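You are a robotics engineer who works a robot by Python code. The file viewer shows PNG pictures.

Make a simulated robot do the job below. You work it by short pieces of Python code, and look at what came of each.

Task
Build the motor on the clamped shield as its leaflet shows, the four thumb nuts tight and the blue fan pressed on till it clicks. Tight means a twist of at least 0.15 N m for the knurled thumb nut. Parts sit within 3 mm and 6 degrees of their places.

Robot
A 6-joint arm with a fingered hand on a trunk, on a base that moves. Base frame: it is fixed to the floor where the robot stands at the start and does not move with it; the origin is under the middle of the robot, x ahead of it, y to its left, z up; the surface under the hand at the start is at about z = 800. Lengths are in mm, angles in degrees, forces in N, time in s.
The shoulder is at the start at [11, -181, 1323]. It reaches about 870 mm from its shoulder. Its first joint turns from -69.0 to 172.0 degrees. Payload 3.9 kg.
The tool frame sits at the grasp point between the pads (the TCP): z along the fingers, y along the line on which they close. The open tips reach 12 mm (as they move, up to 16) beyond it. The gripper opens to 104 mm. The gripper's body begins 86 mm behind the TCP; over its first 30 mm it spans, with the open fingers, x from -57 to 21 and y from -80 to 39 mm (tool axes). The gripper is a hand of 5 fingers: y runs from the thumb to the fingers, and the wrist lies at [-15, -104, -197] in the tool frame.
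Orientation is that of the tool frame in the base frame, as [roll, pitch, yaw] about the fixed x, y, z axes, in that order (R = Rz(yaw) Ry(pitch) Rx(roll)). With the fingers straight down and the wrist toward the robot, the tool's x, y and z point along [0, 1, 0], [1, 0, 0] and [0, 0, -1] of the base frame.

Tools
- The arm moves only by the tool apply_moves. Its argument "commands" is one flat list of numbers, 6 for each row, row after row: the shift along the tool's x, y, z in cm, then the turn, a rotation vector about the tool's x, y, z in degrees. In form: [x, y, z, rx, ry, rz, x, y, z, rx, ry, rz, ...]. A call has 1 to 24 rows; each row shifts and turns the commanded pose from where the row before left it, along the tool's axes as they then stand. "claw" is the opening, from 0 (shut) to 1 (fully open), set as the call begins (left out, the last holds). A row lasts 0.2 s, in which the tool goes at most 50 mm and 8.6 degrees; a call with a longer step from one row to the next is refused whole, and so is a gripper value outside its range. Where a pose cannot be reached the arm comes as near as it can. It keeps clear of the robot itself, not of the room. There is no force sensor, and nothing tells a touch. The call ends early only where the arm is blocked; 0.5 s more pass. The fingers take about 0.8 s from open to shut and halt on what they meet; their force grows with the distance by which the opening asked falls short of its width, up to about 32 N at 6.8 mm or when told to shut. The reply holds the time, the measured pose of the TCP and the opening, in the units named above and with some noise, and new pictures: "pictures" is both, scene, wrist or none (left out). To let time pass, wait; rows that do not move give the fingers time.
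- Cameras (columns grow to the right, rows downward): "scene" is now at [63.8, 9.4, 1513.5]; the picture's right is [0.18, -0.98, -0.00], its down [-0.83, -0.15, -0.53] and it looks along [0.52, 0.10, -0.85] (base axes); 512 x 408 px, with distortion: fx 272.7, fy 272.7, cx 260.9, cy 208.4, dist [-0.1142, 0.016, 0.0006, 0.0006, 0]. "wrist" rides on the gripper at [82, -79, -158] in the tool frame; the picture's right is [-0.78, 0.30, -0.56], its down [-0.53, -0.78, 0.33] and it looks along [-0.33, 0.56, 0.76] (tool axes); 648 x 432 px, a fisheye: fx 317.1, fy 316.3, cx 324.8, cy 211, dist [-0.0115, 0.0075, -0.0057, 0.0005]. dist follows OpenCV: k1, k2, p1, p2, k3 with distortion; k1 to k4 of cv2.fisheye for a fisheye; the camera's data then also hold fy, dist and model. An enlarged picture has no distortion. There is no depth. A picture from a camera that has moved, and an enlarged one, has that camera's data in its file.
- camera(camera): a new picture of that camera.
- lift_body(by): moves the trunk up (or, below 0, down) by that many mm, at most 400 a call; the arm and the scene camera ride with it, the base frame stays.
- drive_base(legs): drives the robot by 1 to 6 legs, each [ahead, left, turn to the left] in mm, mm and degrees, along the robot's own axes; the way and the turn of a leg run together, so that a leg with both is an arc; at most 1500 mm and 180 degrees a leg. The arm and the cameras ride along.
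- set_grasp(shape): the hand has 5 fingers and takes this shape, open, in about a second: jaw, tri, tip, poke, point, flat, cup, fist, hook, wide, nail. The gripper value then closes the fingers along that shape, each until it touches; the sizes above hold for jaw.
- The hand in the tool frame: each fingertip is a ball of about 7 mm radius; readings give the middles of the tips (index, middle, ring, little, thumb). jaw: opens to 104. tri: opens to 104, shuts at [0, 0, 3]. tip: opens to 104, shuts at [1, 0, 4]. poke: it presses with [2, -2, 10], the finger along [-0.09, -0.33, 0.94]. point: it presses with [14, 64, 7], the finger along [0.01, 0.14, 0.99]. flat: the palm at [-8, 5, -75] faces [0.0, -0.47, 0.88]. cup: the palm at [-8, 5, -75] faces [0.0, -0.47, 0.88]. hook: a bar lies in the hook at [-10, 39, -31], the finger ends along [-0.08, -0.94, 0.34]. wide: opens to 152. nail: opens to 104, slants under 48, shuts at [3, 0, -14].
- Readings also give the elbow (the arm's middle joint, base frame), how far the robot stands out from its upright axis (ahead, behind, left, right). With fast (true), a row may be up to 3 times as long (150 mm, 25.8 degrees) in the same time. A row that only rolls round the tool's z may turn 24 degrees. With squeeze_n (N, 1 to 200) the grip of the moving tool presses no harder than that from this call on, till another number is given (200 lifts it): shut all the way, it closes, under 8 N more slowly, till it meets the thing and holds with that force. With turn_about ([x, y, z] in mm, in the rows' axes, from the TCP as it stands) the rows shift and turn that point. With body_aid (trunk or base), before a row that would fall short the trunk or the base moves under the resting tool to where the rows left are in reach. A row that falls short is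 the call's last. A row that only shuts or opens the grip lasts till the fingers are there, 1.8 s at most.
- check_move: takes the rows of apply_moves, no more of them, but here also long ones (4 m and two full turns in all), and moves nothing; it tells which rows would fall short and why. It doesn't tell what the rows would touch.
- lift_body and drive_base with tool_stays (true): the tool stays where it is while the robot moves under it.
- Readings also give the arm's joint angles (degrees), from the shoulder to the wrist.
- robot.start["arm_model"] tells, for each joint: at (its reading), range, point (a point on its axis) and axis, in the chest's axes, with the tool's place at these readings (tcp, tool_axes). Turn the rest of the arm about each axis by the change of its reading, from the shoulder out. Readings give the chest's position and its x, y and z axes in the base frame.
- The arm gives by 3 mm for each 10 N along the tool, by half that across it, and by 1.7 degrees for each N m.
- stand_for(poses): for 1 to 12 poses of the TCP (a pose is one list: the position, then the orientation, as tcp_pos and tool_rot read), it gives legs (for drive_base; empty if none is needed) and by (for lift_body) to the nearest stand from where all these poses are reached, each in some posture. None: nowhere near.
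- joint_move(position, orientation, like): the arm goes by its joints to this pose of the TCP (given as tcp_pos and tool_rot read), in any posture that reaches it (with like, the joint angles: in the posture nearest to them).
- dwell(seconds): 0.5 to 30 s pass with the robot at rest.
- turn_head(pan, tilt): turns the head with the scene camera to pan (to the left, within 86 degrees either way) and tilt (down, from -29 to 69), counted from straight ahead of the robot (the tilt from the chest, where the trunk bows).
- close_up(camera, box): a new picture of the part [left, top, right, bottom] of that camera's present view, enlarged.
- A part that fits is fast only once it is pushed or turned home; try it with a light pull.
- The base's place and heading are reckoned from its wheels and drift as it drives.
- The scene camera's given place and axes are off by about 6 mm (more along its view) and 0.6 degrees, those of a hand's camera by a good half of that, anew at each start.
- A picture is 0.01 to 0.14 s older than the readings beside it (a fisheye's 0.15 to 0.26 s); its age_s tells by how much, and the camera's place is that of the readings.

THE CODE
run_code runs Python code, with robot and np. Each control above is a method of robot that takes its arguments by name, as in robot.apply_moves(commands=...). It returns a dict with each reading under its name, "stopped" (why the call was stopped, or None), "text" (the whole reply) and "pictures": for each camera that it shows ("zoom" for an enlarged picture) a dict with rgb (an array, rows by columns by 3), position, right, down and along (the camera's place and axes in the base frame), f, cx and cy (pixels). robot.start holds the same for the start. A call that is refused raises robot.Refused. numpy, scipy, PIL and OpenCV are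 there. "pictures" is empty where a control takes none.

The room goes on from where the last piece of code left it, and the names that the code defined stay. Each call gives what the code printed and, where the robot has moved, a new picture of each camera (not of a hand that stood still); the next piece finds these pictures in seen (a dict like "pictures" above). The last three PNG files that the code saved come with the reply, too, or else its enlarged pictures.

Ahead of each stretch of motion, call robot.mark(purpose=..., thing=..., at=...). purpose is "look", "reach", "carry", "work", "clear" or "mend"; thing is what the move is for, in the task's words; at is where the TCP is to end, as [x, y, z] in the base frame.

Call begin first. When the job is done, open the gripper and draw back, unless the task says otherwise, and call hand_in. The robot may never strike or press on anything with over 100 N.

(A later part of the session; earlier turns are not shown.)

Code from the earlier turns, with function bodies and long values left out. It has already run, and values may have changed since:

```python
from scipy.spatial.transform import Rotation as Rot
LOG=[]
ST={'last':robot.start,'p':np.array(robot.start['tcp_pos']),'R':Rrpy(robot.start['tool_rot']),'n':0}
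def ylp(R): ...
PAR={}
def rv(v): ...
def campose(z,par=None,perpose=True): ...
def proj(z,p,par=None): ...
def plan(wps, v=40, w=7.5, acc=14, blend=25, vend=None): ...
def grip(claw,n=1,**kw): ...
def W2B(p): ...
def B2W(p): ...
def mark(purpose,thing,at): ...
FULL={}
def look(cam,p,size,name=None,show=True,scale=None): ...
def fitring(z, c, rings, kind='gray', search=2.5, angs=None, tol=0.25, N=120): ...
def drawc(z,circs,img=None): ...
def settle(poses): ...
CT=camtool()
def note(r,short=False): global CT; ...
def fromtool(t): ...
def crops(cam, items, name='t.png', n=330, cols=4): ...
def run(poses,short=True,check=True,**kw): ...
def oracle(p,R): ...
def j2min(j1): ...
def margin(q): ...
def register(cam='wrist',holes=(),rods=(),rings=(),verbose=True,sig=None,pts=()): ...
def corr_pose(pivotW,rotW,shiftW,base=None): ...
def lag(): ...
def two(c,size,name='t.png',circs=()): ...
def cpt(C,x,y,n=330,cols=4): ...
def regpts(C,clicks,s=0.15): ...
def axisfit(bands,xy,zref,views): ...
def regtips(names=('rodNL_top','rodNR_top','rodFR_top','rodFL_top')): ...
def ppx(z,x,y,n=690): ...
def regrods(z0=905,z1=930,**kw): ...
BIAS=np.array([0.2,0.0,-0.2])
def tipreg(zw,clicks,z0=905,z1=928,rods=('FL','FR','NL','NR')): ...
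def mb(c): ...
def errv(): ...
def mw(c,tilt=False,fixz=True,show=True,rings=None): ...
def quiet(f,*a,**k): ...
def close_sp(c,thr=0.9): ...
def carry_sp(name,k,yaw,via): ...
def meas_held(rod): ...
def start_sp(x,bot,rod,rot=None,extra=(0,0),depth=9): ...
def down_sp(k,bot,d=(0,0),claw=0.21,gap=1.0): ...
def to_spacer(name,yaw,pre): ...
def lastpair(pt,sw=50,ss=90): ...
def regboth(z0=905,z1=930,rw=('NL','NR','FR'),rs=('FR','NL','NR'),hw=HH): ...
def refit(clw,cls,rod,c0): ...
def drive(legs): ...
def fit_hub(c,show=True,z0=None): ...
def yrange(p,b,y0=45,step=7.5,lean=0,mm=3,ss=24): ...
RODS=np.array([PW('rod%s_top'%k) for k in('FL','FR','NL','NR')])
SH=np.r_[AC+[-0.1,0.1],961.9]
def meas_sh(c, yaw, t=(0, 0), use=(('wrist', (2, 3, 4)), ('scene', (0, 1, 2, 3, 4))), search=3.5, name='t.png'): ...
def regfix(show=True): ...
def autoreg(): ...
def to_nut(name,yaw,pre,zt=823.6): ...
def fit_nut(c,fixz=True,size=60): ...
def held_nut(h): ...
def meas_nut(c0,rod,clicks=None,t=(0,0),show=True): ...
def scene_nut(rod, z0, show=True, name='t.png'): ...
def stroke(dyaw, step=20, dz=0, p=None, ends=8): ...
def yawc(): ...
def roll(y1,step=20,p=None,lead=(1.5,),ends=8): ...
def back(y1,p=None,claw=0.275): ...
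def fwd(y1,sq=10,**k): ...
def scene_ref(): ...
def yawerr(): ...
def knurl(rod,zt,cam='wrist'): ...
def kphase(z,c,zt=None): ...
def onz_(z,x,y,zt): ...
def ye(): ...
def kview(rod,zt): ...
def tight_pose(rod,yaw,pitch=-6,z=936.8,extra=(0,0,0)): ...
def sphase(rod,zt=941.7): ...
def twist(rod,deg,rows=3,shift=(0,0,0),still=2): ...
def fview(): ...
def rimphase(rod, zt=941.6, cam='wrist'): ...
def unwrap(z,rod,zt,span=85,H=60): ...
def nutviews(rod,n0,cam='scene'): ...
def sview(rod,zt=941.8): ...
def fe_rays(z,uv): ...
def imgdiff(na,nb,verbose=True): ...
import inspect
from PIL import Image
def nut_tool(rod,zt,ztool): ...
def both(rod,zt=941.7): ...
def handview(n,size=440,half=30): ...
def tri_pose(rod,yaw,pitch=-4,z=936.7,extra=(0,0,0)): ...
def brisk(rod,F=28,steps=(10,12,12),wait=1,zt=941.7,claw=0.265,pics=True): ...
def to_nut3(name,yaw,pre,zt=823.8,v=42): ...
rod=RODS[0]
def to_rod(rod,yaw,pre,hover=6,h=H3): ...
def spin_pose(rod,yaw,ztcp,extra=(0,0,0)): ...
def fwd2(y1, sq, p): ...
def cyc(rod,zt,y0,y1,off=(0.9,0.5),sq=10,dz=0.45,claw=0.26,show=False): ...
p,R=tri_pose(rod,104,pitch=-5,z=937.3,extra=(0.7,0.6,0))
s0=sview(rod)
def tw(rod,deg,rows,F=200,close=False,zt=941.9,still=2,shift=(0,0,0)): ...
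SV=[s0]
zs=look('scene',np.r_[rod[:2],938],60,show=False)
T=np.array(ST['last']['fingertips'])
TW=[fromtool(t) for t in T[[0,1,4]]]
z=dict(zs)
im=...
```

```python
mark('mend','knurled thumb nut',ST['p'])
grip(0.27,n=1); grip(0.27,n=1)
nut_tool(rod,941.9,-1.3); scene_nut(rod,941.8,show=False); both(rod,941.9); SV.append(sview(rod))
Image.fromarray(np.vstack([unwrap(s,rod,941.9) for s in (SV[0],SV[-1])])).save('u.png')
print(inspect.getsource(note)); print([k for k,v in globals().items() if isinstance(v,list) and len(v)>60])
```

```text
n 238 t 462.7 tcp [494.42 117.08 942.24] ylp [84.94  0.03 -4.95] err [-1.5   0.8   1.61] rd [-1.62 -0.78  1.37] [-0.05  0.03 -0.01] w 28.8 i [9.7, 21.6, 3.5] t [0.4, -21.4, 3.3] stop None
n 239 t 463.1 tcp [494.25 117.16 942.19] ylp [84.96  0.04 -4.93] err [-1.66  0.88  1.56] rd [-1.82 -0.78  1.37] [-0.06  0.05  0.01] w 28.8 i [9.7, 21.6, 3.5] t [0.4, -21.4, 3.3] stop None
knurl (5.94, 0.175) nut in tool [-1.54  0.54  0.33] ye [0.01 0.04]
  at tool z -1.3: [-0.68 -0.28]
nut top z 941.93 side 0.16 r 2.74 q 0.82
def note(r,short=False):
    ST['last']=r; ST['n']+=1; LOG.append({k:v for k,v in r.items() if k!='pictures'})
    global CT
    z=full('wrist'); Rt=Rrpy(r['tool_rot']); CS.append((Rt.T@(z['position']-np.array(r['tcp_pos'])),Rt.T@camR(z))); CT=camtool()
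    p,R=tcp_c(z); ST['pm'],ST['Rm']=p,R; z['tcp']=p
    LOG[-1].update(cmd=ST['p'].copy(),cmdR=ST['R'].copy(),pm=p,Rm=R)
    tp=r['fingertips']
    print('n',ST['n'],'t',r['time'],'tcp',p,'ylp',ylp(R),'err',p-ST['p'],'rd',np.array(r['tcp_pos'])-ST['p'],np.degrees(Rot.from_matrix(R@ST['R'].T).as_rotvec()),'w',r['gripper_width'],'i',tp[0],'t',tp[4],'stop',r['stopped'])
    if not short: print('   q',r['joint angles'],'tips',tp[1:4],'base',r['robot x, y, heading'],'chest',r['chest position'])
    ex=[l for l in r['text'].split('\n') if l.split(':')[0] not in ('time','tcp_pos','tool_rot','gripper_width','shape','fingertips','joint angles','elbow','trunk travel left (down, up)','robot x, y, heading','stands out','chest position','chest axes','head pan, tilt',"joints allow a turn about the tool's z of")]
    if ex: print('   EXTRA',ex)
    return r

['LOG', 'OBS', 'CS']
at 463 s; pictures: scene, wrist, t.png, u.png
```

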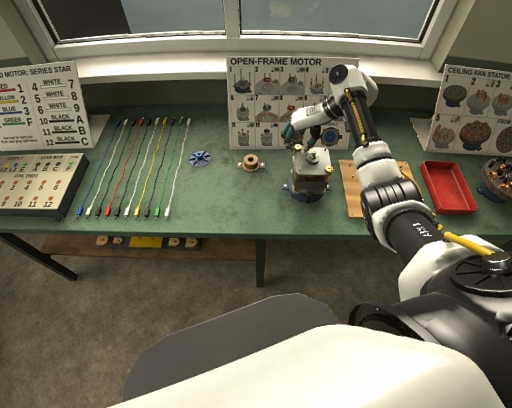

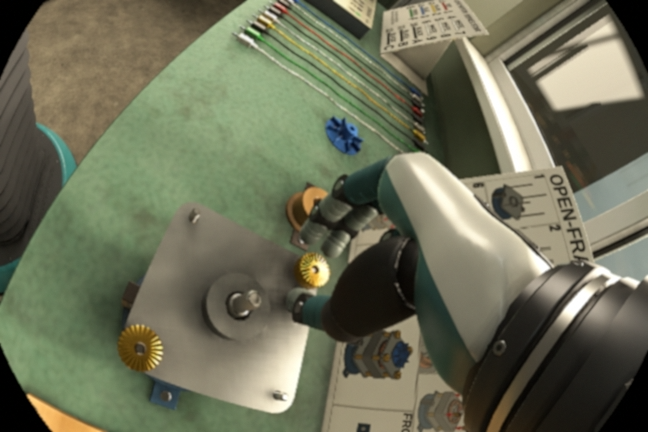

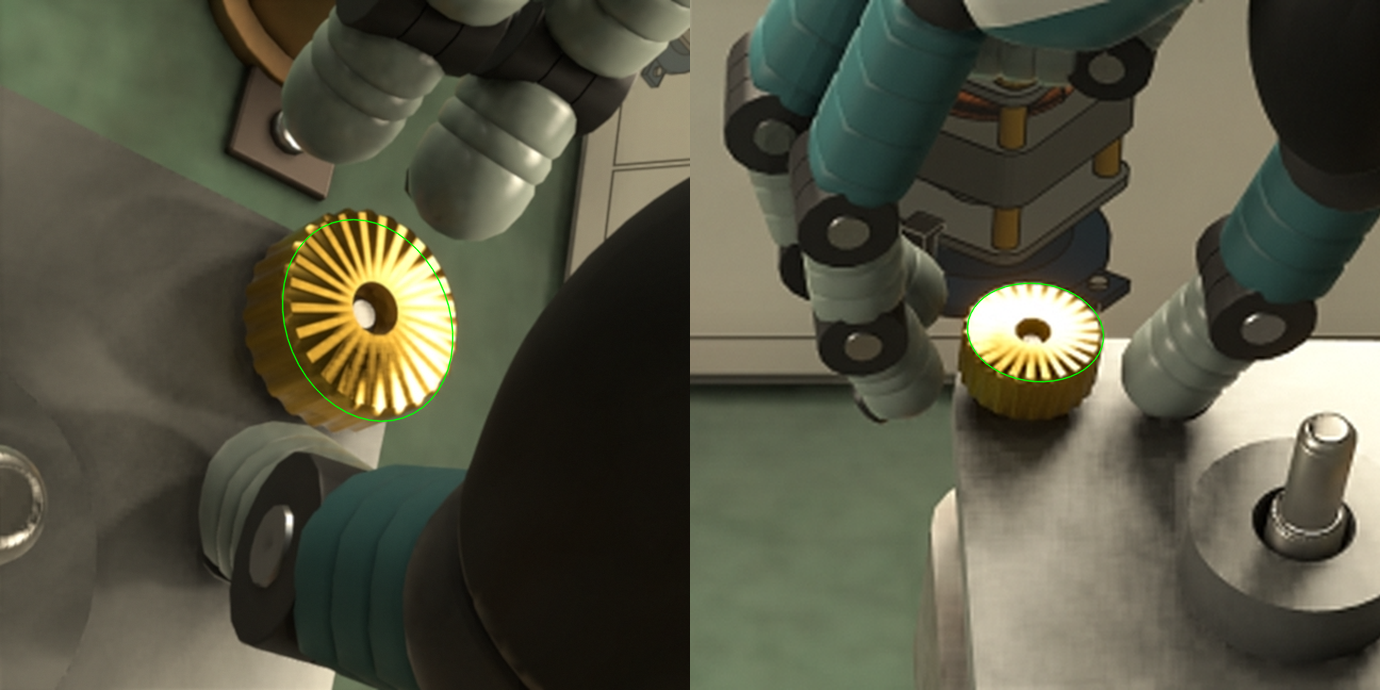

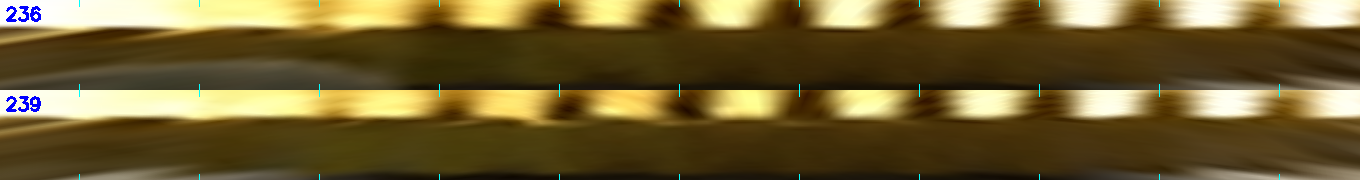

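```python
off=ST['n']-len(LOG)
for i,l in enumerate(LOG):
    n=i+1+off
    if 128<=n<=186:
        d=np.degrees(Rot.from_matrix(l['Rm']@l['cmdR'].T).as_rotvec())
        print(n,l['time'],l['shape'],'yaw %.0f'%ylp(l['cmdR'])[0],'z %.1f'%l['cmd'][2],'err',(l['pm']-l['cmd']).round(1),'ye %.2f'%d[2],'w',l['gripper_width'],l['fingertips'][0],l['fingertips'][4])
```

```text
128 241.5 tri yaw 90 z 992.0 err [ 5.2 -1.4  0.4] ye -0.49 w 101.5 [9.3, 57.7, 3.5] [-0.1, -59.5, 2.4]
129 243.4 tri yaw 90 z 850.2 err [ 3.8 -2.5  1.7] ye -0.14 w 49.3 [8.9, 31.7, 4.0] [-0.4, -32.1, 3.2]
130 245.2 tri yaw 90 z 824.7 err [-0.5  0.3 -0.1] ye -0.23 w 49.3 [8.9, 31.7, 4.0] [-0.4, -32.1, 3.2]
131 246.9 tri yaw 90 z 824.7 err [-0.8  0.2 -0.3] ye -0.22 w 27.3 [8.8, 20.0, 3.7] [-0.1, -22.8, 2.8]
132 249.3 tri yaw 97 z 1002.0 err [-1.3 -0.3 -0.2] ye -0.49 w 26.0 [8.8, 20.0, 3.7] [-0.1, -22.8, 2.8]
133 251.5 tri yaw 61 z 1002.0 err [-0.2 -2.9 -1.5] ye -0.60 w 25.9 [8.8, 20.0, 3.7] [-0.1, -22.8, 2.8]
134 254.4 tri yaw 65 z 996.8 err [-2.2 -1.7  0.7] ye -0.63 w 26.0 [8.5, 19.0, 3.7] [-0.1, -22.8, 2.8]
135 255.9 tri yaw 66 z 962.4 err [-3.4 -0.1  0.4] ye -0.59 w 25.4 [8.5, 19.0, 3.7] [-0.1, -22.8, 2.8]
136 257.2 tri yaw 66 z 955.4 err [-1.3 -1.3  0.7] ye -0.18 w 25.4 [8.5, 19.0, 3.7] [-0.1, -22.8, 2.8]
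137 258.7 tri yaw 66 z 941.1 err [-2.1  0.  -0.1] ye -0.56 w 25.4 [8.5, 19.0, 3.7] [-0.1, -22.8, 2.8]
138 260.3 tri yaw 65 z 941.1 err [-0.1  0.2  0.2] ye -0.16 w 45.2 [7.9, 29.5, 4.0] [-0.1, -30.6, 2.8]
139 262.0 tri yaw 70 z 985.1 err [-0.1 -0.5 -0.9] ye 0.02 w 45.6 [7.9, 29.5, 4.0] [-0.1, -30.6, 2.8]
140 262.9 tip yaw 70 z 985.1 err [-0.3 -0.5 -1.4] ye 0.02 w 94.0 [-0.2, 55.3, 2.1] [0.4, -58.9, 0.8]
141 265.9 tip yaw 85 z 825.2 err [ 0.3 -0.4  0.6] ye 0.12 w 34.7 [-0.1, 25.7, 3.9] [-0.2, -26.2, 2.6]
142 266.6 tip yaw 85 z 823.4 err [-0.7  0.7 -2. ] ye 0.22 w 30.5 [0.4, 20.6, 4.0] [0.1, -21.7, 3.5]
143 268.0 tip yaw 85 z 823.4 err [-0.6  0.4 -1.9] ye 0.22 w 16.6 [0.9, 16.0, 4.0] [-0.9, -15.7, 2.7]
144 270.5 tip yaw 105 z 954.7 err [ 0.3  0.2 -1.3] ye 0.18 w 16.5 [0.9, 16.0, 4.0] [0.8, -17.1, 2.7]
145 271.6 tip yaw 105 z 947.9 err [-0.3  0.2 -0.2] ye 0.21 w 16.5 [0.9, 16.0, 4.0] [0.8, -17.1, 2.7]
146 272.9 tip yaw 105 z 944.7 err [-0.6 -0.6 -1.4] ye 0.11 w 16.3 [0.0, 16.4, 4.0] [-0.6, -16.1, 2.2]
147 274.1 tip yaw 105 z 941.7 err [-0.   0.7 -0.2] ye 0.10 w 19.4 [1.1, 15.1, 3.9] [0.6, -16.0, 3.2]
148 276.9 tip yaw -67 z 942.5 err [-0.6  1.1  0.1] ye -0.37 w 17.7 [1.1, 15.1, 3.9] [0.6, -16.0, 3.2]
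149 279.6 tip yaw 110 z 942.6 err [-0.6 -0.2 -0.2] ye -0.05 w 26.3 [0.1, 22.0, 4.8] [0.7, -22.2, 3.2]
150 282.4 tip yaw -70 z 942.6 err [ 2.8 -0.1 -0. ] ye -0.00 w 15.3 [0.1, 14.7, 3.9] [2.2, -16.3, 2.7]
151 285.3 tip yaw 110 z 942.6 err [-0.8 -0.1 -0.8] ye -0.08 w 30.3 [0.1, 22.7, 3.7] [-0.6, -23.1, 2.9]
152 288.1 tip yaw -70 z 942.6 err [ 0.3  0.8 -0.7] ye -0.24 w 19.1 [1.1, 14.8, 4.1] [2.0, -15.2, 1.9]
153 290.9 tip yaw 110 z 942.6 err [-0.2  0.2  1.1] ye 0.12 w 25.8 [-0.7, 20.9, 4.5] [0.7, -21.9, 2.5]
154 293.8 tip yaw -70 z 942.6 err [-0.  -0.2  0.5] ye 0.05 w 14.5 [0.4, 14.3, 4.8] [1.3, -16.1, 2.6]
155 296.8 tip yaw 110 z 942.6 err [-0.4 -0.3 -0.5] ye 0.06 w 26.3 [0.4, 21.5, 4.6] [-0.7, -22.6, 2.7]
156 299.6 tip yaw -70 z 942.6 err [ 0.5  0.6 -0.8] ye -0.24 w 17.0 [2.8, 16.1, 4.3] [0.9, -15.8, 2.1]
157 302.5 tip yaw 110 z 942.6 err [0.6 1.6 0.3] ye 0.10 w 30.4 [-0.2, 20.9, 4.2] [0.1, -22.1, 3.3]
158 305.4 tip yaw -70 z 942.6 err [0.9 1.4 1.7] ye -0.46 w 17.2 [-0.6, 16.3, 4.1] [1.5, -15.5, 1.6]
159 308.4 tip yaw 110 z 942.6 err [ 0.4  1.1 -1. ] ye 0.08 w 28.0 [-0.1, 20.7, 5.0] [0.9, -22.2, 1.6]
160 311.3 tip yaw -70 z 942.6 err [-0.4 -0.9  0.3] ye -0.01 w 15.7 [0.8, 15.4, 3.8] [0.8, -17.2, 3.4]
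161 314.2 tip yaw 110 z 942.6 err [-0.8  0.3  0.3] ye 0.22 w 30.5 [0.8, 21.7, 4.4] [-0.4, -22.8, 3.4]
162 317.1 tip yaw -70 z 942.6 err [-0.   1.6 -0.1] ye -0.30 w 19.0 [1.2, 15.8, 3.7] [0.7, -14.8, 2.0]
163 320.1 tip yaw 110 z 941.5 err [-0.8 -0.9  0.6] ye -0.03 w 28.8 [-0.3, 21.9, 3.4] [0.0, -22.3, 2.5]
164 322.8 tip yaw -70 z 941.5 err [ 0.7  1.3 -0.5] ye -0.08 w 15.4 [2.6, 15.0, 3.7] [0.0, -15.1, 1.5]
165 325.9 tip yaw 110 z 941.5 err [-0.6  0.5 -1.2] ye 0.15 w 29.5 [-0.5, 22.5, 4.5] [0.6, -22.7, 3.0]
166 328.8 tip yaw -70 z 941.5 err [ 8.3 -1.  -2.6] ye 0.07 w 10.5 [2.9, 3.4, 2.1] [9.0, 4.1, -5.1]
167 330.0 tip yaw -70 z 943.0 err [-0.4  0.6 -1.8] ye -0.02 w 33.6 [-0.2, 22.6, 4.3] [-2.8, -25.9, 2.3]
168 331.8 tip yaw -30 z 941.7 err [-2.2  0.6  0.3] ye 0.12 w 29.3 [0.1, 21.4, 4.4] [-0.2, -22.2, 2.9]
169 333.5 tip yaw -30 z 941.2 err [-0.7  0.3 -0.7] ye 0.05 w 15.3 [1.6, 14.2, 4.1] [0.0, -15.4, 1.6]
170 334.8 tip yaw -42 z 941.2 err [-0.3  1.2 -0.6] ye 0.22 w 14.5 [1.6, 14.2, 4.1] [-2.6, -15.2, 1.6]
171 335.6 tip yaw -50 z 941.2 err [-0.7  0.9  0.6] ye 0.33 w 14.5 [2.6, 13.2, 4.4] [-4.3, -15.4, 2.4]
172 336.9 tip yaw -58 z 941.2 err [ 6.2 -2.8 -0.1] ye -0.17 w 9.3 [0.7, 8.0, 2.3] [10.6, 11.9, -8.2]
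173 339.2 tip yaw -58 z 941.2 err [-0.8  0.1 -1.2] ye -0.07 w 30.4 [-0.5, 22.6, 3.7] [-0.3, -23.8, 2.6]
174 342.0 tip yaw 55 z 940.2 err [ 0.4 -0.9  0.1] ye -0.09 w 30.4 [-0.5, 22.6, 3.7] [-0.3, -23.8, 2.6]
175 342.9 tip yaw 55 z 939.5 err [-0.7 -1.1  0.5] ye -0.08 w 15.0 [0.3, 15.2, 4.3] [0.0, -17.3, 2.8]
176 344.4 tip yaw 31 z 940.0 err [-0.2 -1.7 -1.3] ye 0.10 w 12.8 [1.5, 14.4, 4.4] [-2.7, -15.2, 3.0]
177 345.8 tip yaw 11 z 941.0 err [-0.6 -2.3 -0.8] ye -0.17 w 12.8 [-0.9, 13.4, 3.8] [-1.9, -14.0, 2.2]
178 348.0 tip yaw 11 z 941.0 err [-1.6 -0.1 -1.1] ye -0.26 w 31.6 [0.3, 22.7, 3.5] [-0.2, -23.5, 2.3]
179 351.3 tip yaw 95 z 941.0 err [-0.2  0.6 -0.1] ye -0.01 w 31.6 [0.3, 22.7, 3.5] [-0.2, -23.5, 2.3]
180 352.8 tip yaw 95 z 940.5 err [-0.6  0.7 -0.6] ye 0.01 w 14.9 [-0.3, 14.2, 4.0] [-0.4, -17.4, 2.7]
181 354.2 tip yaw 62 z 940.5 err [-1.6  2.1 -0.1] ye 0.54 w 14.1 [1.2, 13.4, 4.3] [-4.1, -16.0, 2.0]
182 355.6 tip yaw 62 z 940.5 err [-2.  -0.5  0. ] ye -0.00 w 33.2 [0.1, 23.3, 3.7] [-1.0, -22.1, 1.9]
183 356.5 tip yaw 62 z 940.4 err [-0.9  0.1  0.4] ye -0.08 w 20.3 [0.7, 15.7, 3.9] [-0.8, -18.7, 3.2]
184 358.1 tip yaw 37 z 940.4 err [-1.1  0.5  0.4] ye -0.03 w 16.6 [1.8, 14.1, 3.6] [-4.2, -15.4, 1.1]
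185 359.5 tip yaw 37 z 940.4 err [-1.5 -1.8 -0.6] ye -0.15 w 29.0 [0.8, 22.0, 4.5] [-0.5, -23.4, 3.3]
186 361.7 tip yaw 100 z 940.9 err [-0.4 -0.5 -0.1] ye -0.01 w 28.5 [0.8, 22.0, 4.5] [-0.5, -23.4, 3.3]
at 463 s; pictures: none, as the robot has not moved
```

```python
def L(n): return LOG[n-1-off]
def lagdiff(na,nb):
    x=imgdiff(na,nb,verbose=False)
    a,b=L(na),L(nb); cr=np.degrees(Rot.from_matrix(b['cmdR'].T@a['cmdR']).as_rotvec()); cs=b['cmdR'].T@(a['cmd']-b['cmd'])
    print(na,nb,'image rot',x[3:].round(2),'cmd',cr.round(2),'=> lag rot',(x[3:]-cr).round(2),'shift',(x[:3]-cs).round(1))
for a,b in [(194,210),(200,212),(192,189),(199,197),(201,203),(206,203),(204,203),(181,182),(184,185),(171,173),(176,185),(177,178),(180,179),(237,239),(236,235)]:
    try: lagdiff(a,b)
    except Exception as e: print(a,b,'ERR',e)
```

```text
194 210 image rot [-1.83  0.41 -2.78] cmd [-2.    0.18 -2.03] => lag rot [ 0.17  0.24 -0.75] shift [ 0.  -1.5  1. ]
200 212 image rot [-2.78 -1.87 -0.46] cmd [-2.68 -2.23 -0.16] => lag rot [-0.1   0.36 -0.3 ] shift [ 1.  -0.9  0.1]
192 189 image rot [ 0.19 -0.01  0.07] cmd [0. 0. 0.] => lag rot [ 0.19 -0.01  0.07] shift [-1.7 -0.1 -0.2]
199 197 image rot [ 0.04 -0.01 -0.05] cmd [0. 0. 0.] => lag rot [ 0.04 -0.01 -0.05] shift [ 0.1 -0.2 -0.4]
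201 203 image rot [ 0.05  0.08 -0.25] cmd [0. 0. 0.] => lag rot [ 0.05  0.08 -0.25] shift [ 1.2 -0.6  0.3]
206 203 image rot [ 1.99 -0.17  0.  ] cmd [ 2.   -0.    0.04] => lag rot [-0.01 -0.16 -0.04] shift [0.4 0.2 0.2]
204 203 image rot [ 1.75 -0.12  0.01] cmd [ 2.   -0.    0.04] => lag rot [-0.25 -0.12 -0.03] shift [0.3 0.8 0.7]
181 182 image rot [ 0.04  0.1  -0.77] cmd [0. 0. 0.] => lag rot [ 0.04  0.1  -0.77] shift [0.8 0.9 0.6]
184 185 image rot [-0.04  0.14  0.01] cmd [0. 0. 0.] => lag rot [-0.04  0.14  0.01] shift [1.3 0.6 0.7]
171 173 image rot [ 0.08  0.26 -8.45] cmd [ 0.  0. -8.] => lag rot [ 0.08  0.26 -0.45] shift [-0.2 -0.9 -0.3]
176 185 image rot [-0.06 -0.82  5.89] cmd [-0.   -0.63  6.01] => lag rot [-0.06 -0.19 -0.12] shift [-1.5 -0.4  1.2]
177 178 image rot [ 0.04 -0.16  0.  ] cmd [0. 0. 0.] => lag rot [ 0.04 -0.16  0.  ] shift [-2.2  0.5  1.3]
180 179 image rot [ 0.03 -0.   -0.01] cmd [0. 0. 0.] => lag rot [ 0.03 -0.   -0.01] shift [ 0.9 -0.1  0.1]
237 239 image rot [-0.09  0.52 -0.11] cmd [0. 0. 0.] => lag rot [-0.09  0.52 -0.11] shift [ 3.  -0.1  2. ]
236 235 image rot [-4.53  0.14  1.72] cmd [-5.   -0.09  2.04] => lag rot [ 0.47  0.23 -0.32] shift [ 0.9 -1.  -1.7]
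at 463 s; pictures: none, as the robot has not moved
```

```python
mark('work','knurled thumb nut',ST['p'])
nfree=ST['n']
p=ST['p']+ST['R']@np.array([-0.5,-0.6,0])+[0,0,-0.3]
run([(p,ST['R'])],claw=0.26)
grip(0,n=1,squeeze_n=18); print(ST['last']['fingertips'])
SV.append(sview(rod))
tw(rod,11,2,F=18)
```

```text
n 240 t 463.8 tcp [495.07 114.69 940.19] ylp [84.92  0.08 -4.78] err [-1.29 -0.96 -0.09] rd [-1.46 -1.04  1.33] [-0.21  0.1  -0.04] w 27.7 i [9.7, 21.6, 3.5] t [0.1, -20.9, 2.7] stop None
n 241 t 464.9 tcp [492.76 114.99 941.3 ] ylp [85.05  0.03 -4.86] err [-3.61 -0.65  1.02] rd [-1.46 -1.44  1.93] [-0.14  0.04  0.09] w 5.4 i [9.0, 8.0, 4.6] t [-0.1, -14.4, 3.6] stop None
[[9.0, 8.0, 4.6], [-7.9, 14.1, 5.7], [-24.8, -8.2, -55.8], [-35.9, -7.5, -61.7], [-0.1, -14.4, 3.6]]
n 242 t 466.4 tcp [489.58 119.24 939.92] ylp [74.01  0.47 -5.14] err [-6.42  3.22 -0.35] rd [-7.    2.88 -1.17] [0.26 0.41 0.05] w 2.4 i [9.7, 6.1, 4.5] t [7.1, 1.8, -1.5] stop None
   tips [[9.7, 6.1, 4.5], [-8.3, 11.0, 3.9], [7.1, 1.8, -1.5]]
knurl (-3.19, 0.008) nut in tool [-3.53  0.29 -1.99] ye [0.06 0.14]
  at tool z -1.3: [-3.91  0.64]
at 466 s; pictures: scene, wrist, t.png, u.png
```

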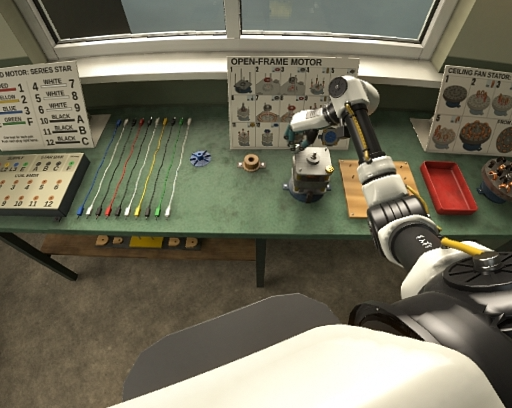

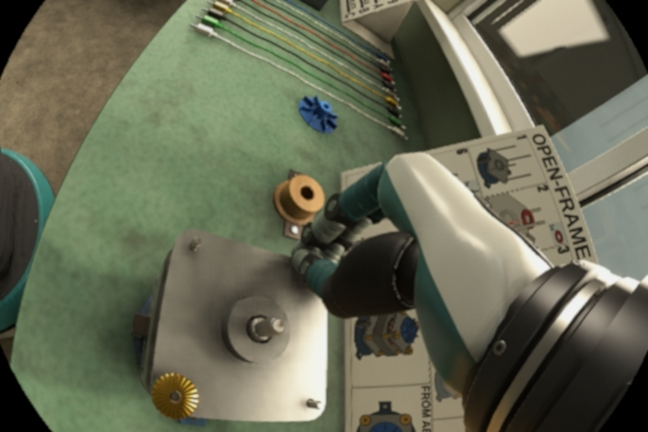

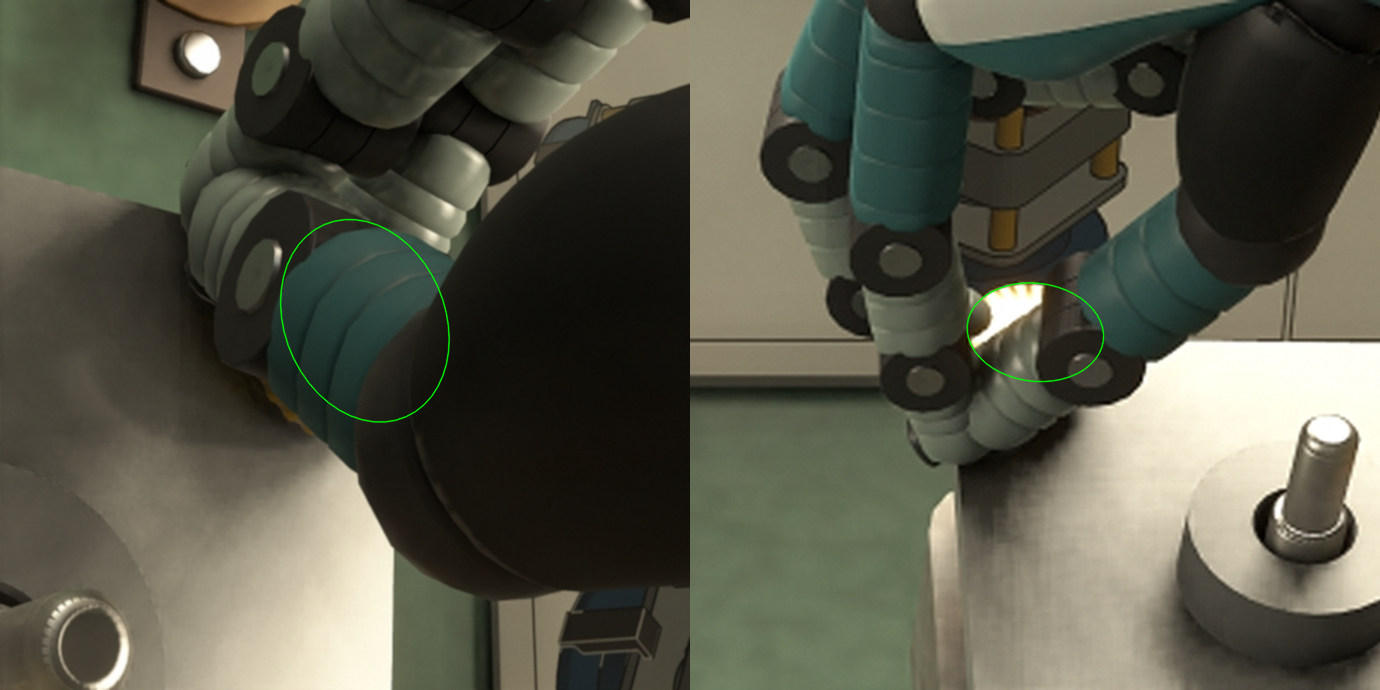

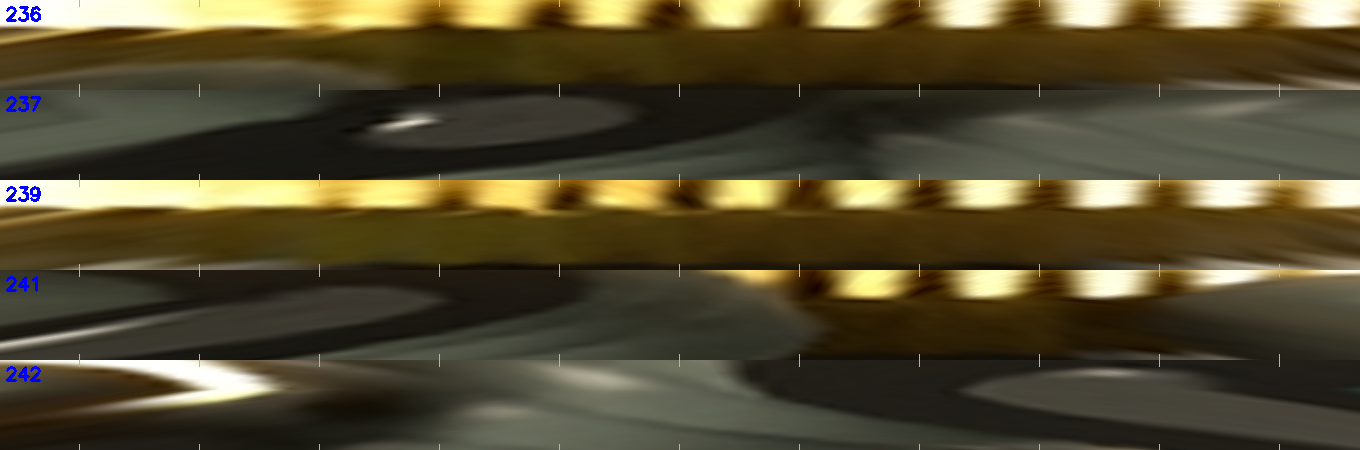

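```python
mark('mend','knurled thumb nut',ST['p'])
grip(0.27,n=2)
nut_tool(rod,941.9,-1.3); scene_nut(rod,941.8,show=False); both(rod,941.9); SV.append(sview(rod))
Image.fromarray(np.vstack([unwrap(s,rod,941.9) for s in SV if s['pose'] in(236,239,241,ST['n'])])).save('u.png')
z=[s for s in SV if s['pose']==241][0]; z=dict(z); z['scale']=2.0; Image.fromarray(drawc(z,[(np.r_[rod[:2],941.9],10.8)])).save('h.png')
```

```text
n 243 t 467.6 tcp [493.33 114.96 942.56] ylp [73.76 -0.14 -4.75] err [-2.67 -1.06  2.28] rd [-2.5  -1.92  0.03] [-0.27 -0.07 -0.2 ] w 28.4 i [9.2, 20.9, 3.3] t [-0.9, -22.8, 2.4] stop None
knurl (1.09, 0.167) nut in tool [-2.27  2.8   0.9 ] ye [-0.2  -0.16]
  at tool z -1.3: [-1.11  1.67]
nut top z 941.88 side 0.11 r 2.70 q 0.84
at 468 s; pictures: scene, wrist, t.png, u.png, h.png
```

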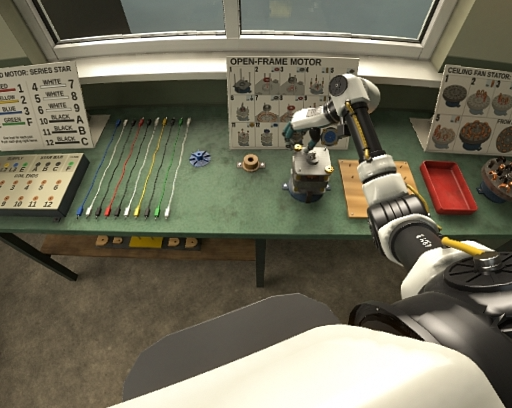

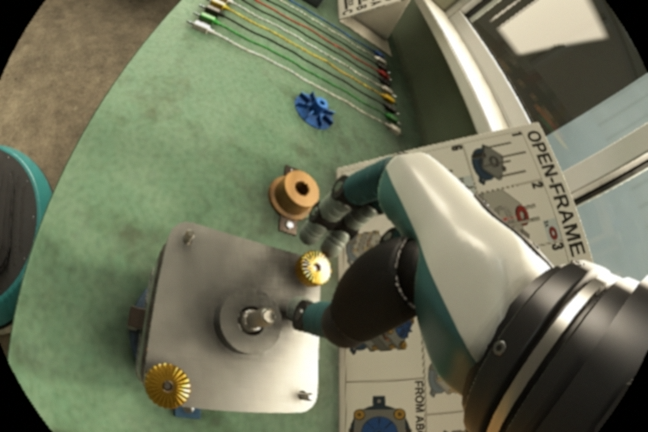

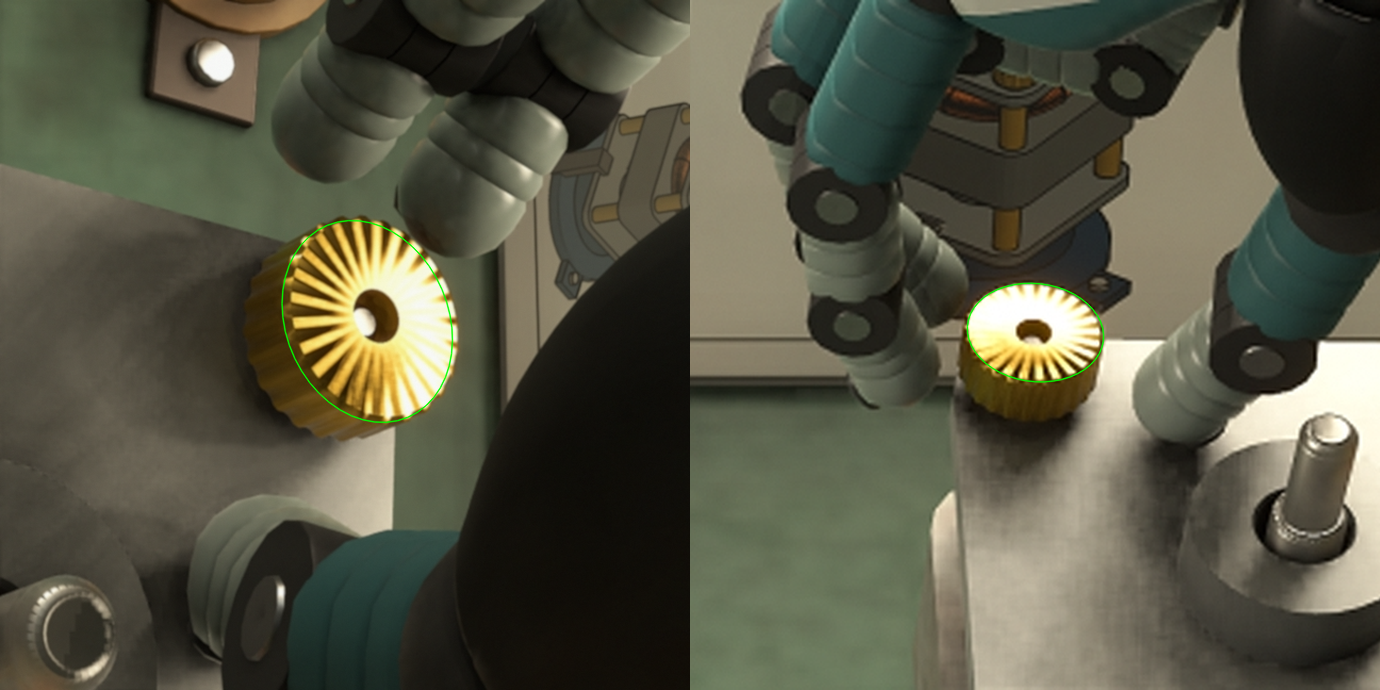

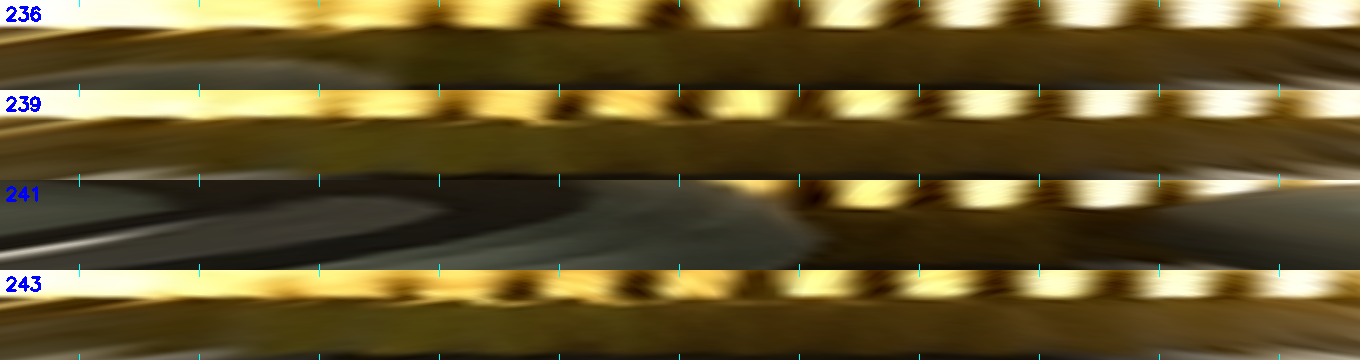

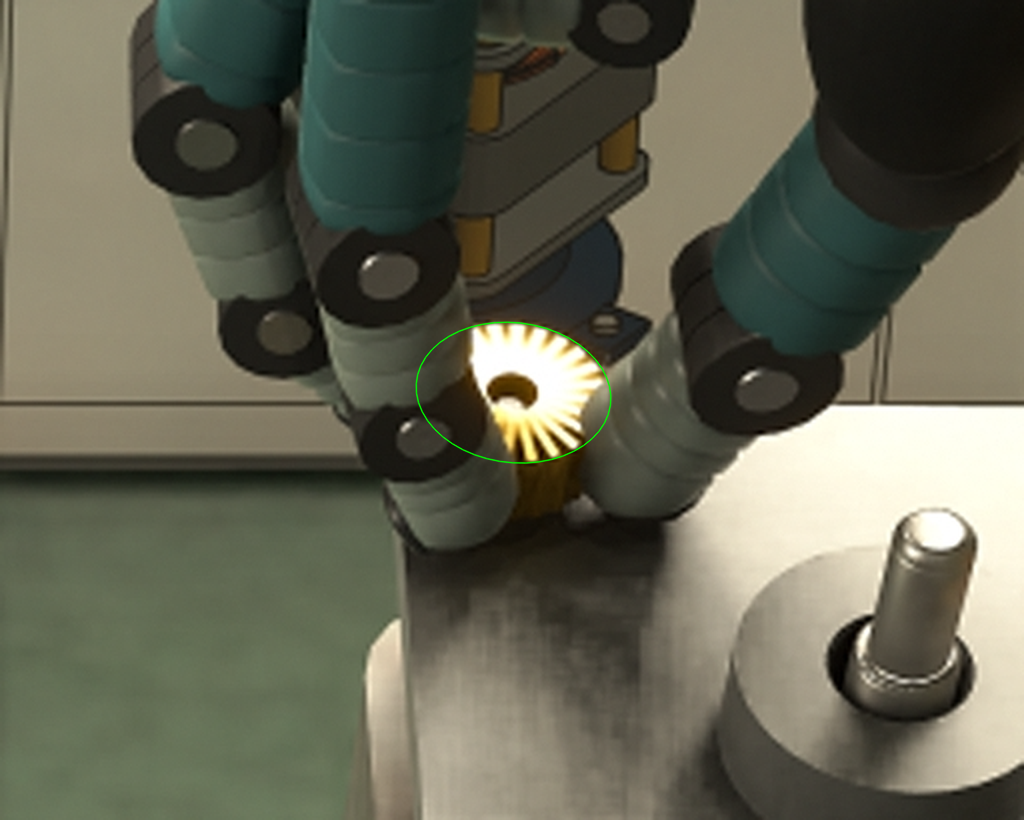

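```python
mark('work','knurled thumb nut',ST['p'])
NT=np.array([0.6,0.7,3.2])
p,R=tri_pose(rod,80,pitch=-2,z=937.6,extra=(1.6,0.7,0))
print(p-ST['p'])
run(settle(plan([(p,R)],v=10,w=4)),claw=0.26)
nfree=ST['n']; q,ph=nut_tool(rod,941.9,-1.0); both(rod,941.9)
```

```text
[1.46 0.44 0.7 ]
n 244 t 468.5 tcp [495.11 116.03 939.63] ylp [79.84  0.05 -2.03] err [-2.35 -0.43 -1.35] rd [-1.96 -1.47  0.93] [ 0.04  0.05 -0.12] w 27.5 i [9.5, 19.5, 3.5] t [-0.6, -21.1, 2.8] stop None
knurl (-0.57, 0.187) nut in tool [-0.57 -0.19 -2.28] ye [-0.12 -0.06]
  at tool z -1.0: [-1.25  0.46]
at 469 s; pictures: scene, wrist, t.png
```

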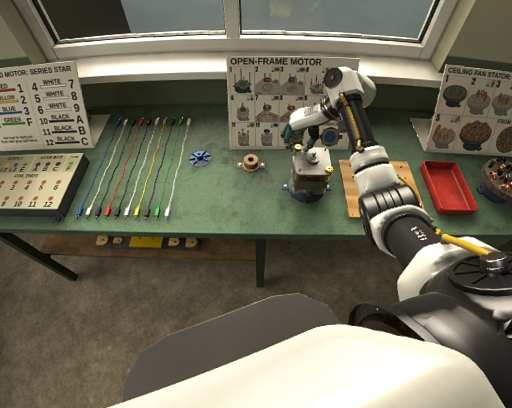

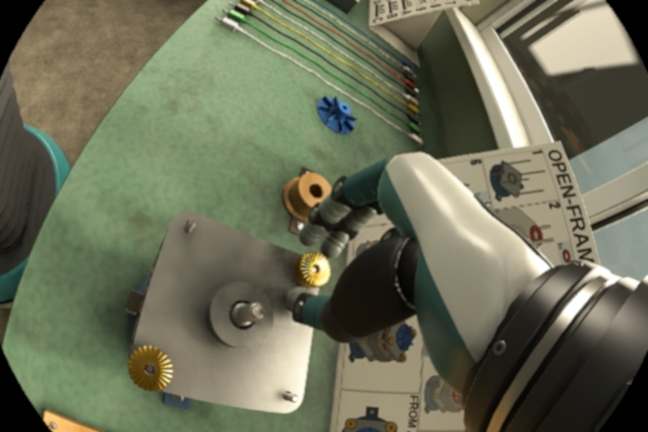

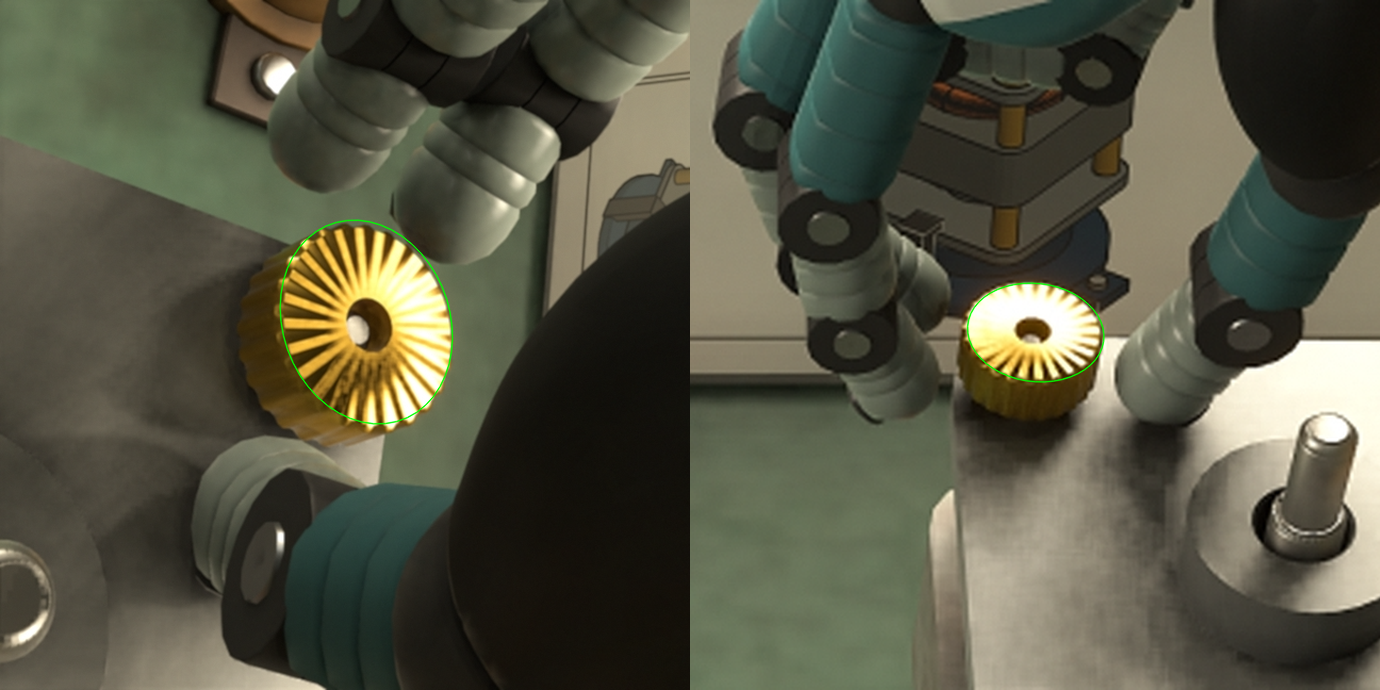

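```python
NUTZ={3:941.7,0:941.9}
def autoreg(verbose=False,skip=()):
    key='p:wrist:%d'%ST['n']; PAR[key]=np.zeros(6); items=[]
    for i in range(4):
        if i in skip: continue
        items.append((np.r_[RODS[i][:2],NUTZ[i]],2.78,40) if i in NUTZ else (RODS[i],1.5,30))
    items.append((SH,3.1,36)); Z=[]
    for p,r,sz in items:
        z=look('wrist',p,sz,show=False)
        if z is not None: Z.append((p,r,z))
    M=[]
    for it,srch in enumerate((2.6,0.9)):
        M=[]
        for p,r,z in Z:
            try: c,rs,q=fitring(z,p,[(r,1)],'log',search=srch)
            except Exception: continue
            ok=q>0.6 and abs(rs[0]-r)<0.3
            if verbose: print('  ',p,(c-p).round(2),rs,round(q,2),ok)
            if ok: M.append(('pt',z,p,proj(z,c),0.15))
        d=register('wrist',pts=M,sig=[1.3,1.3,1.3,.08,.08,.1]) if len(M)>=2 else None
    return d
def true_tool(pw):
    # a world point in the tool frame, by the registered wrist view
    z=FULL[('wrist',ST['n'])]; o,Rc=campose(z); return CT[0]+CT[1]@Rc.T@(np.asarray(pw,float)-o)
d=autoreg(True); print(true_tool(np.r_[rod[:2],941.9]),true_tool(np.r_[rod[:2],937.5]))
C=crops('wrist',[(RODS[1],7),(RODS[2],7),(SH,9),(np.r_[RODS[3][:2],941.7],9),(np.r_[RODS[0][:2],941.9],9)],'c.png')
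```

```text
[497.59 115.27 941.9 ] [ 0.19 -0.51  0.  ] [2.83] 0.84 True
   [497.74  35.26 939.6 ] [-2.24 -0.56  0.  ] [1.81] 0.56 False
   [417.68 115.16 939.6 ] [-2.05 -2.22  0.  ] [1.28] 0.41 False
   [417.73  35.14 941.7 ] [ 0.6  -0.55  0.  ] [2.45] 0.85 False
   [457.58  75.31 961.9 ] [ 0.46 -0.69  0.  ] [2.95] 0.8 True
reg wrist [-0.33  0.56  0.05 -0.   -0.01 -0.06] res [ 0.49  0.65 -0.51 -0.74]
   [497.59 115.27 941.9 ] [-0.1   0.07  0.  ] [2.83] 0.84 True
   [497.74  35.26 939.6 ] [ 0.09 -0.08  0.  ] [2.02] 0.42 False
   [417.68 115.16 939.6 ] [-0.13 -1.72  0.  ] [2.58] 0.53 False
   [417.73  35.14 941.7 ] [0.2  0.08 0.  ] [2.45] 0.85 False
   [457.58  75.31 961.9 ] [0.58 0.15 0.  ] [2.54] 0.68 False
[ 2.41 -0.58  2.27] [ 2.41 -0.75  6.67]
at 469 s; pictures: c.png
```

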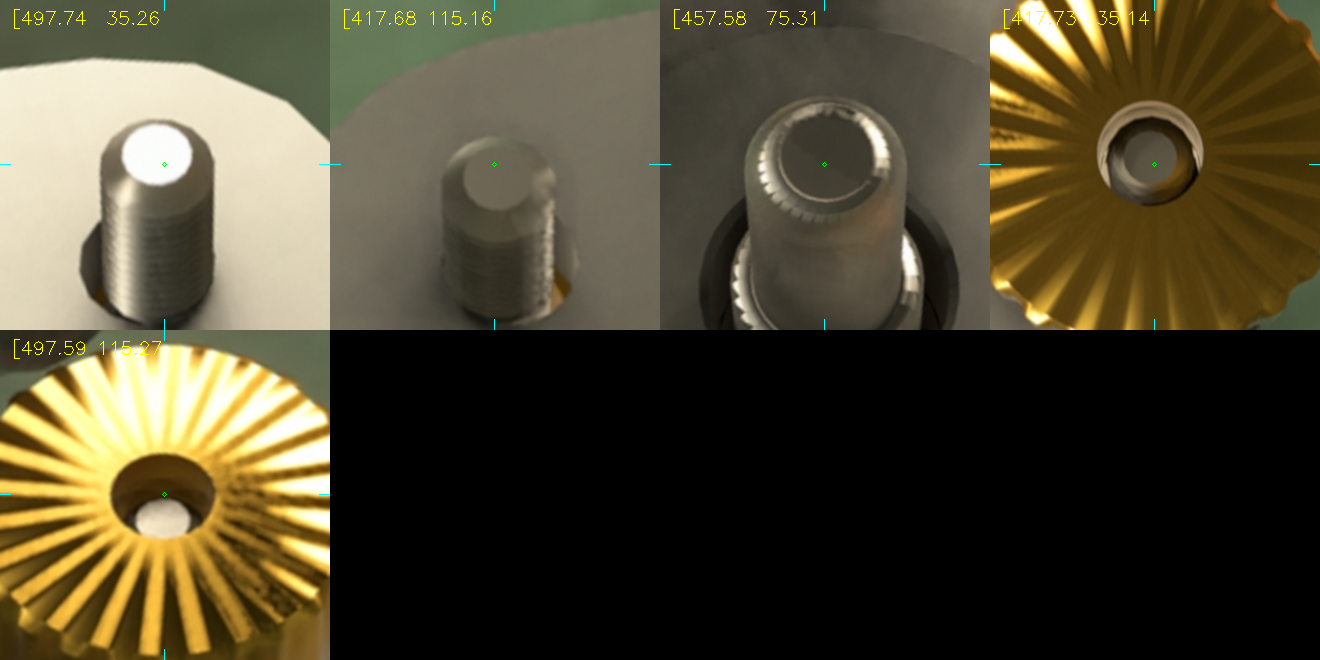

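```python
def true_tool(pw):
    d=PAR['p:wrist:%d'%ST['n']]; return ST['Rm'].T@rv(d[3:]).T@(W2B(pw)-ST['pm']-d[:3])
d=register('wrist',pts=regpts(C,[(157,155),(498,177),(827,155),(1150,153),(163,496)]),sig=[1.5,1.5,1.5,.1,.1,.1])
print('tcp true',B2W(ST['pm']+d[:3]),'cmd',B2W(ST['p']+BIAS)); print(true_tool(np.r_[rod[:2],941.9]),true_tool(np.r_[rod[:2],937.5]))
```

```text
reg wrist [-0.51  0.34  0.46  0.07 -0.   -0.39] res [-0.24  0.1   1.15 -0.68 -2.14  0.95  0.   -0.18  0.41 -0.09]
tcp true [496.58 114.98 940.09] cmd [499.64 115.07 940.77]
[-0.94  0.54 -1.79] [-0.94  0.38  2.6 ]
at 469 s; pictures: none, as the robot has not moved
```

```python
p=ST['p']+ST['R']@np.array([-1.6,-0.2,0])+[0,0,0.7]
run([(p,ST['R'])],claw=0.26); nfree=ST['n']
grip(0.085,n=2,squeeze_n=200); print(ST['last']['fingertips'])
q,ph=nut_tool(rod,941.9,-1.1); both(rod,941.9); SV=[SV[-1],sview(rod)]
Image.fromarray(np.vstack([unwrap(s,rod,941.9) for s in SV])).save('u.png')
```

```text
n 245 t 469.2 tcp [497.25 115.23 940.99] ylp [79.89  0.15 -2.17] err [-1.74 -0.76 -0.67] rd [-2.5  -1.39  0.13] [ 0.19  0.12 -0.07] w 27.4 i [9.5, 19.5, 3.5] t [-0.6, -21.1, 2.8] stop None
n 246 t 470.7 tcp [497.23 115.34 941.27] ylp [79.81  0.09 -2.23] err [-1.77 -0.65 -0.39] rd [-2.5  -1.29  0.53] [ 0.24  0.05 -0.15] w 12.2 i [9.7, 11.7, 4.1] t [0.9, -15.1, 3.4] stop None
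[[9.7, 11.7, 4.1], [-9.5, 13.4, 3.0], [-24.2, -6.9, -62.2], [-36.0, -7.5, -67.9], [0.9, -15.1, 3.4]]
knurl (0.89, 0.181) nut in tool [ 0.89  0.81 -0.59] ye [-0.14 -0.26]
  at tool z -1.1: [1.15 0.55]
at 471 s; pictures: scene, wrist, t.png, u.png
```

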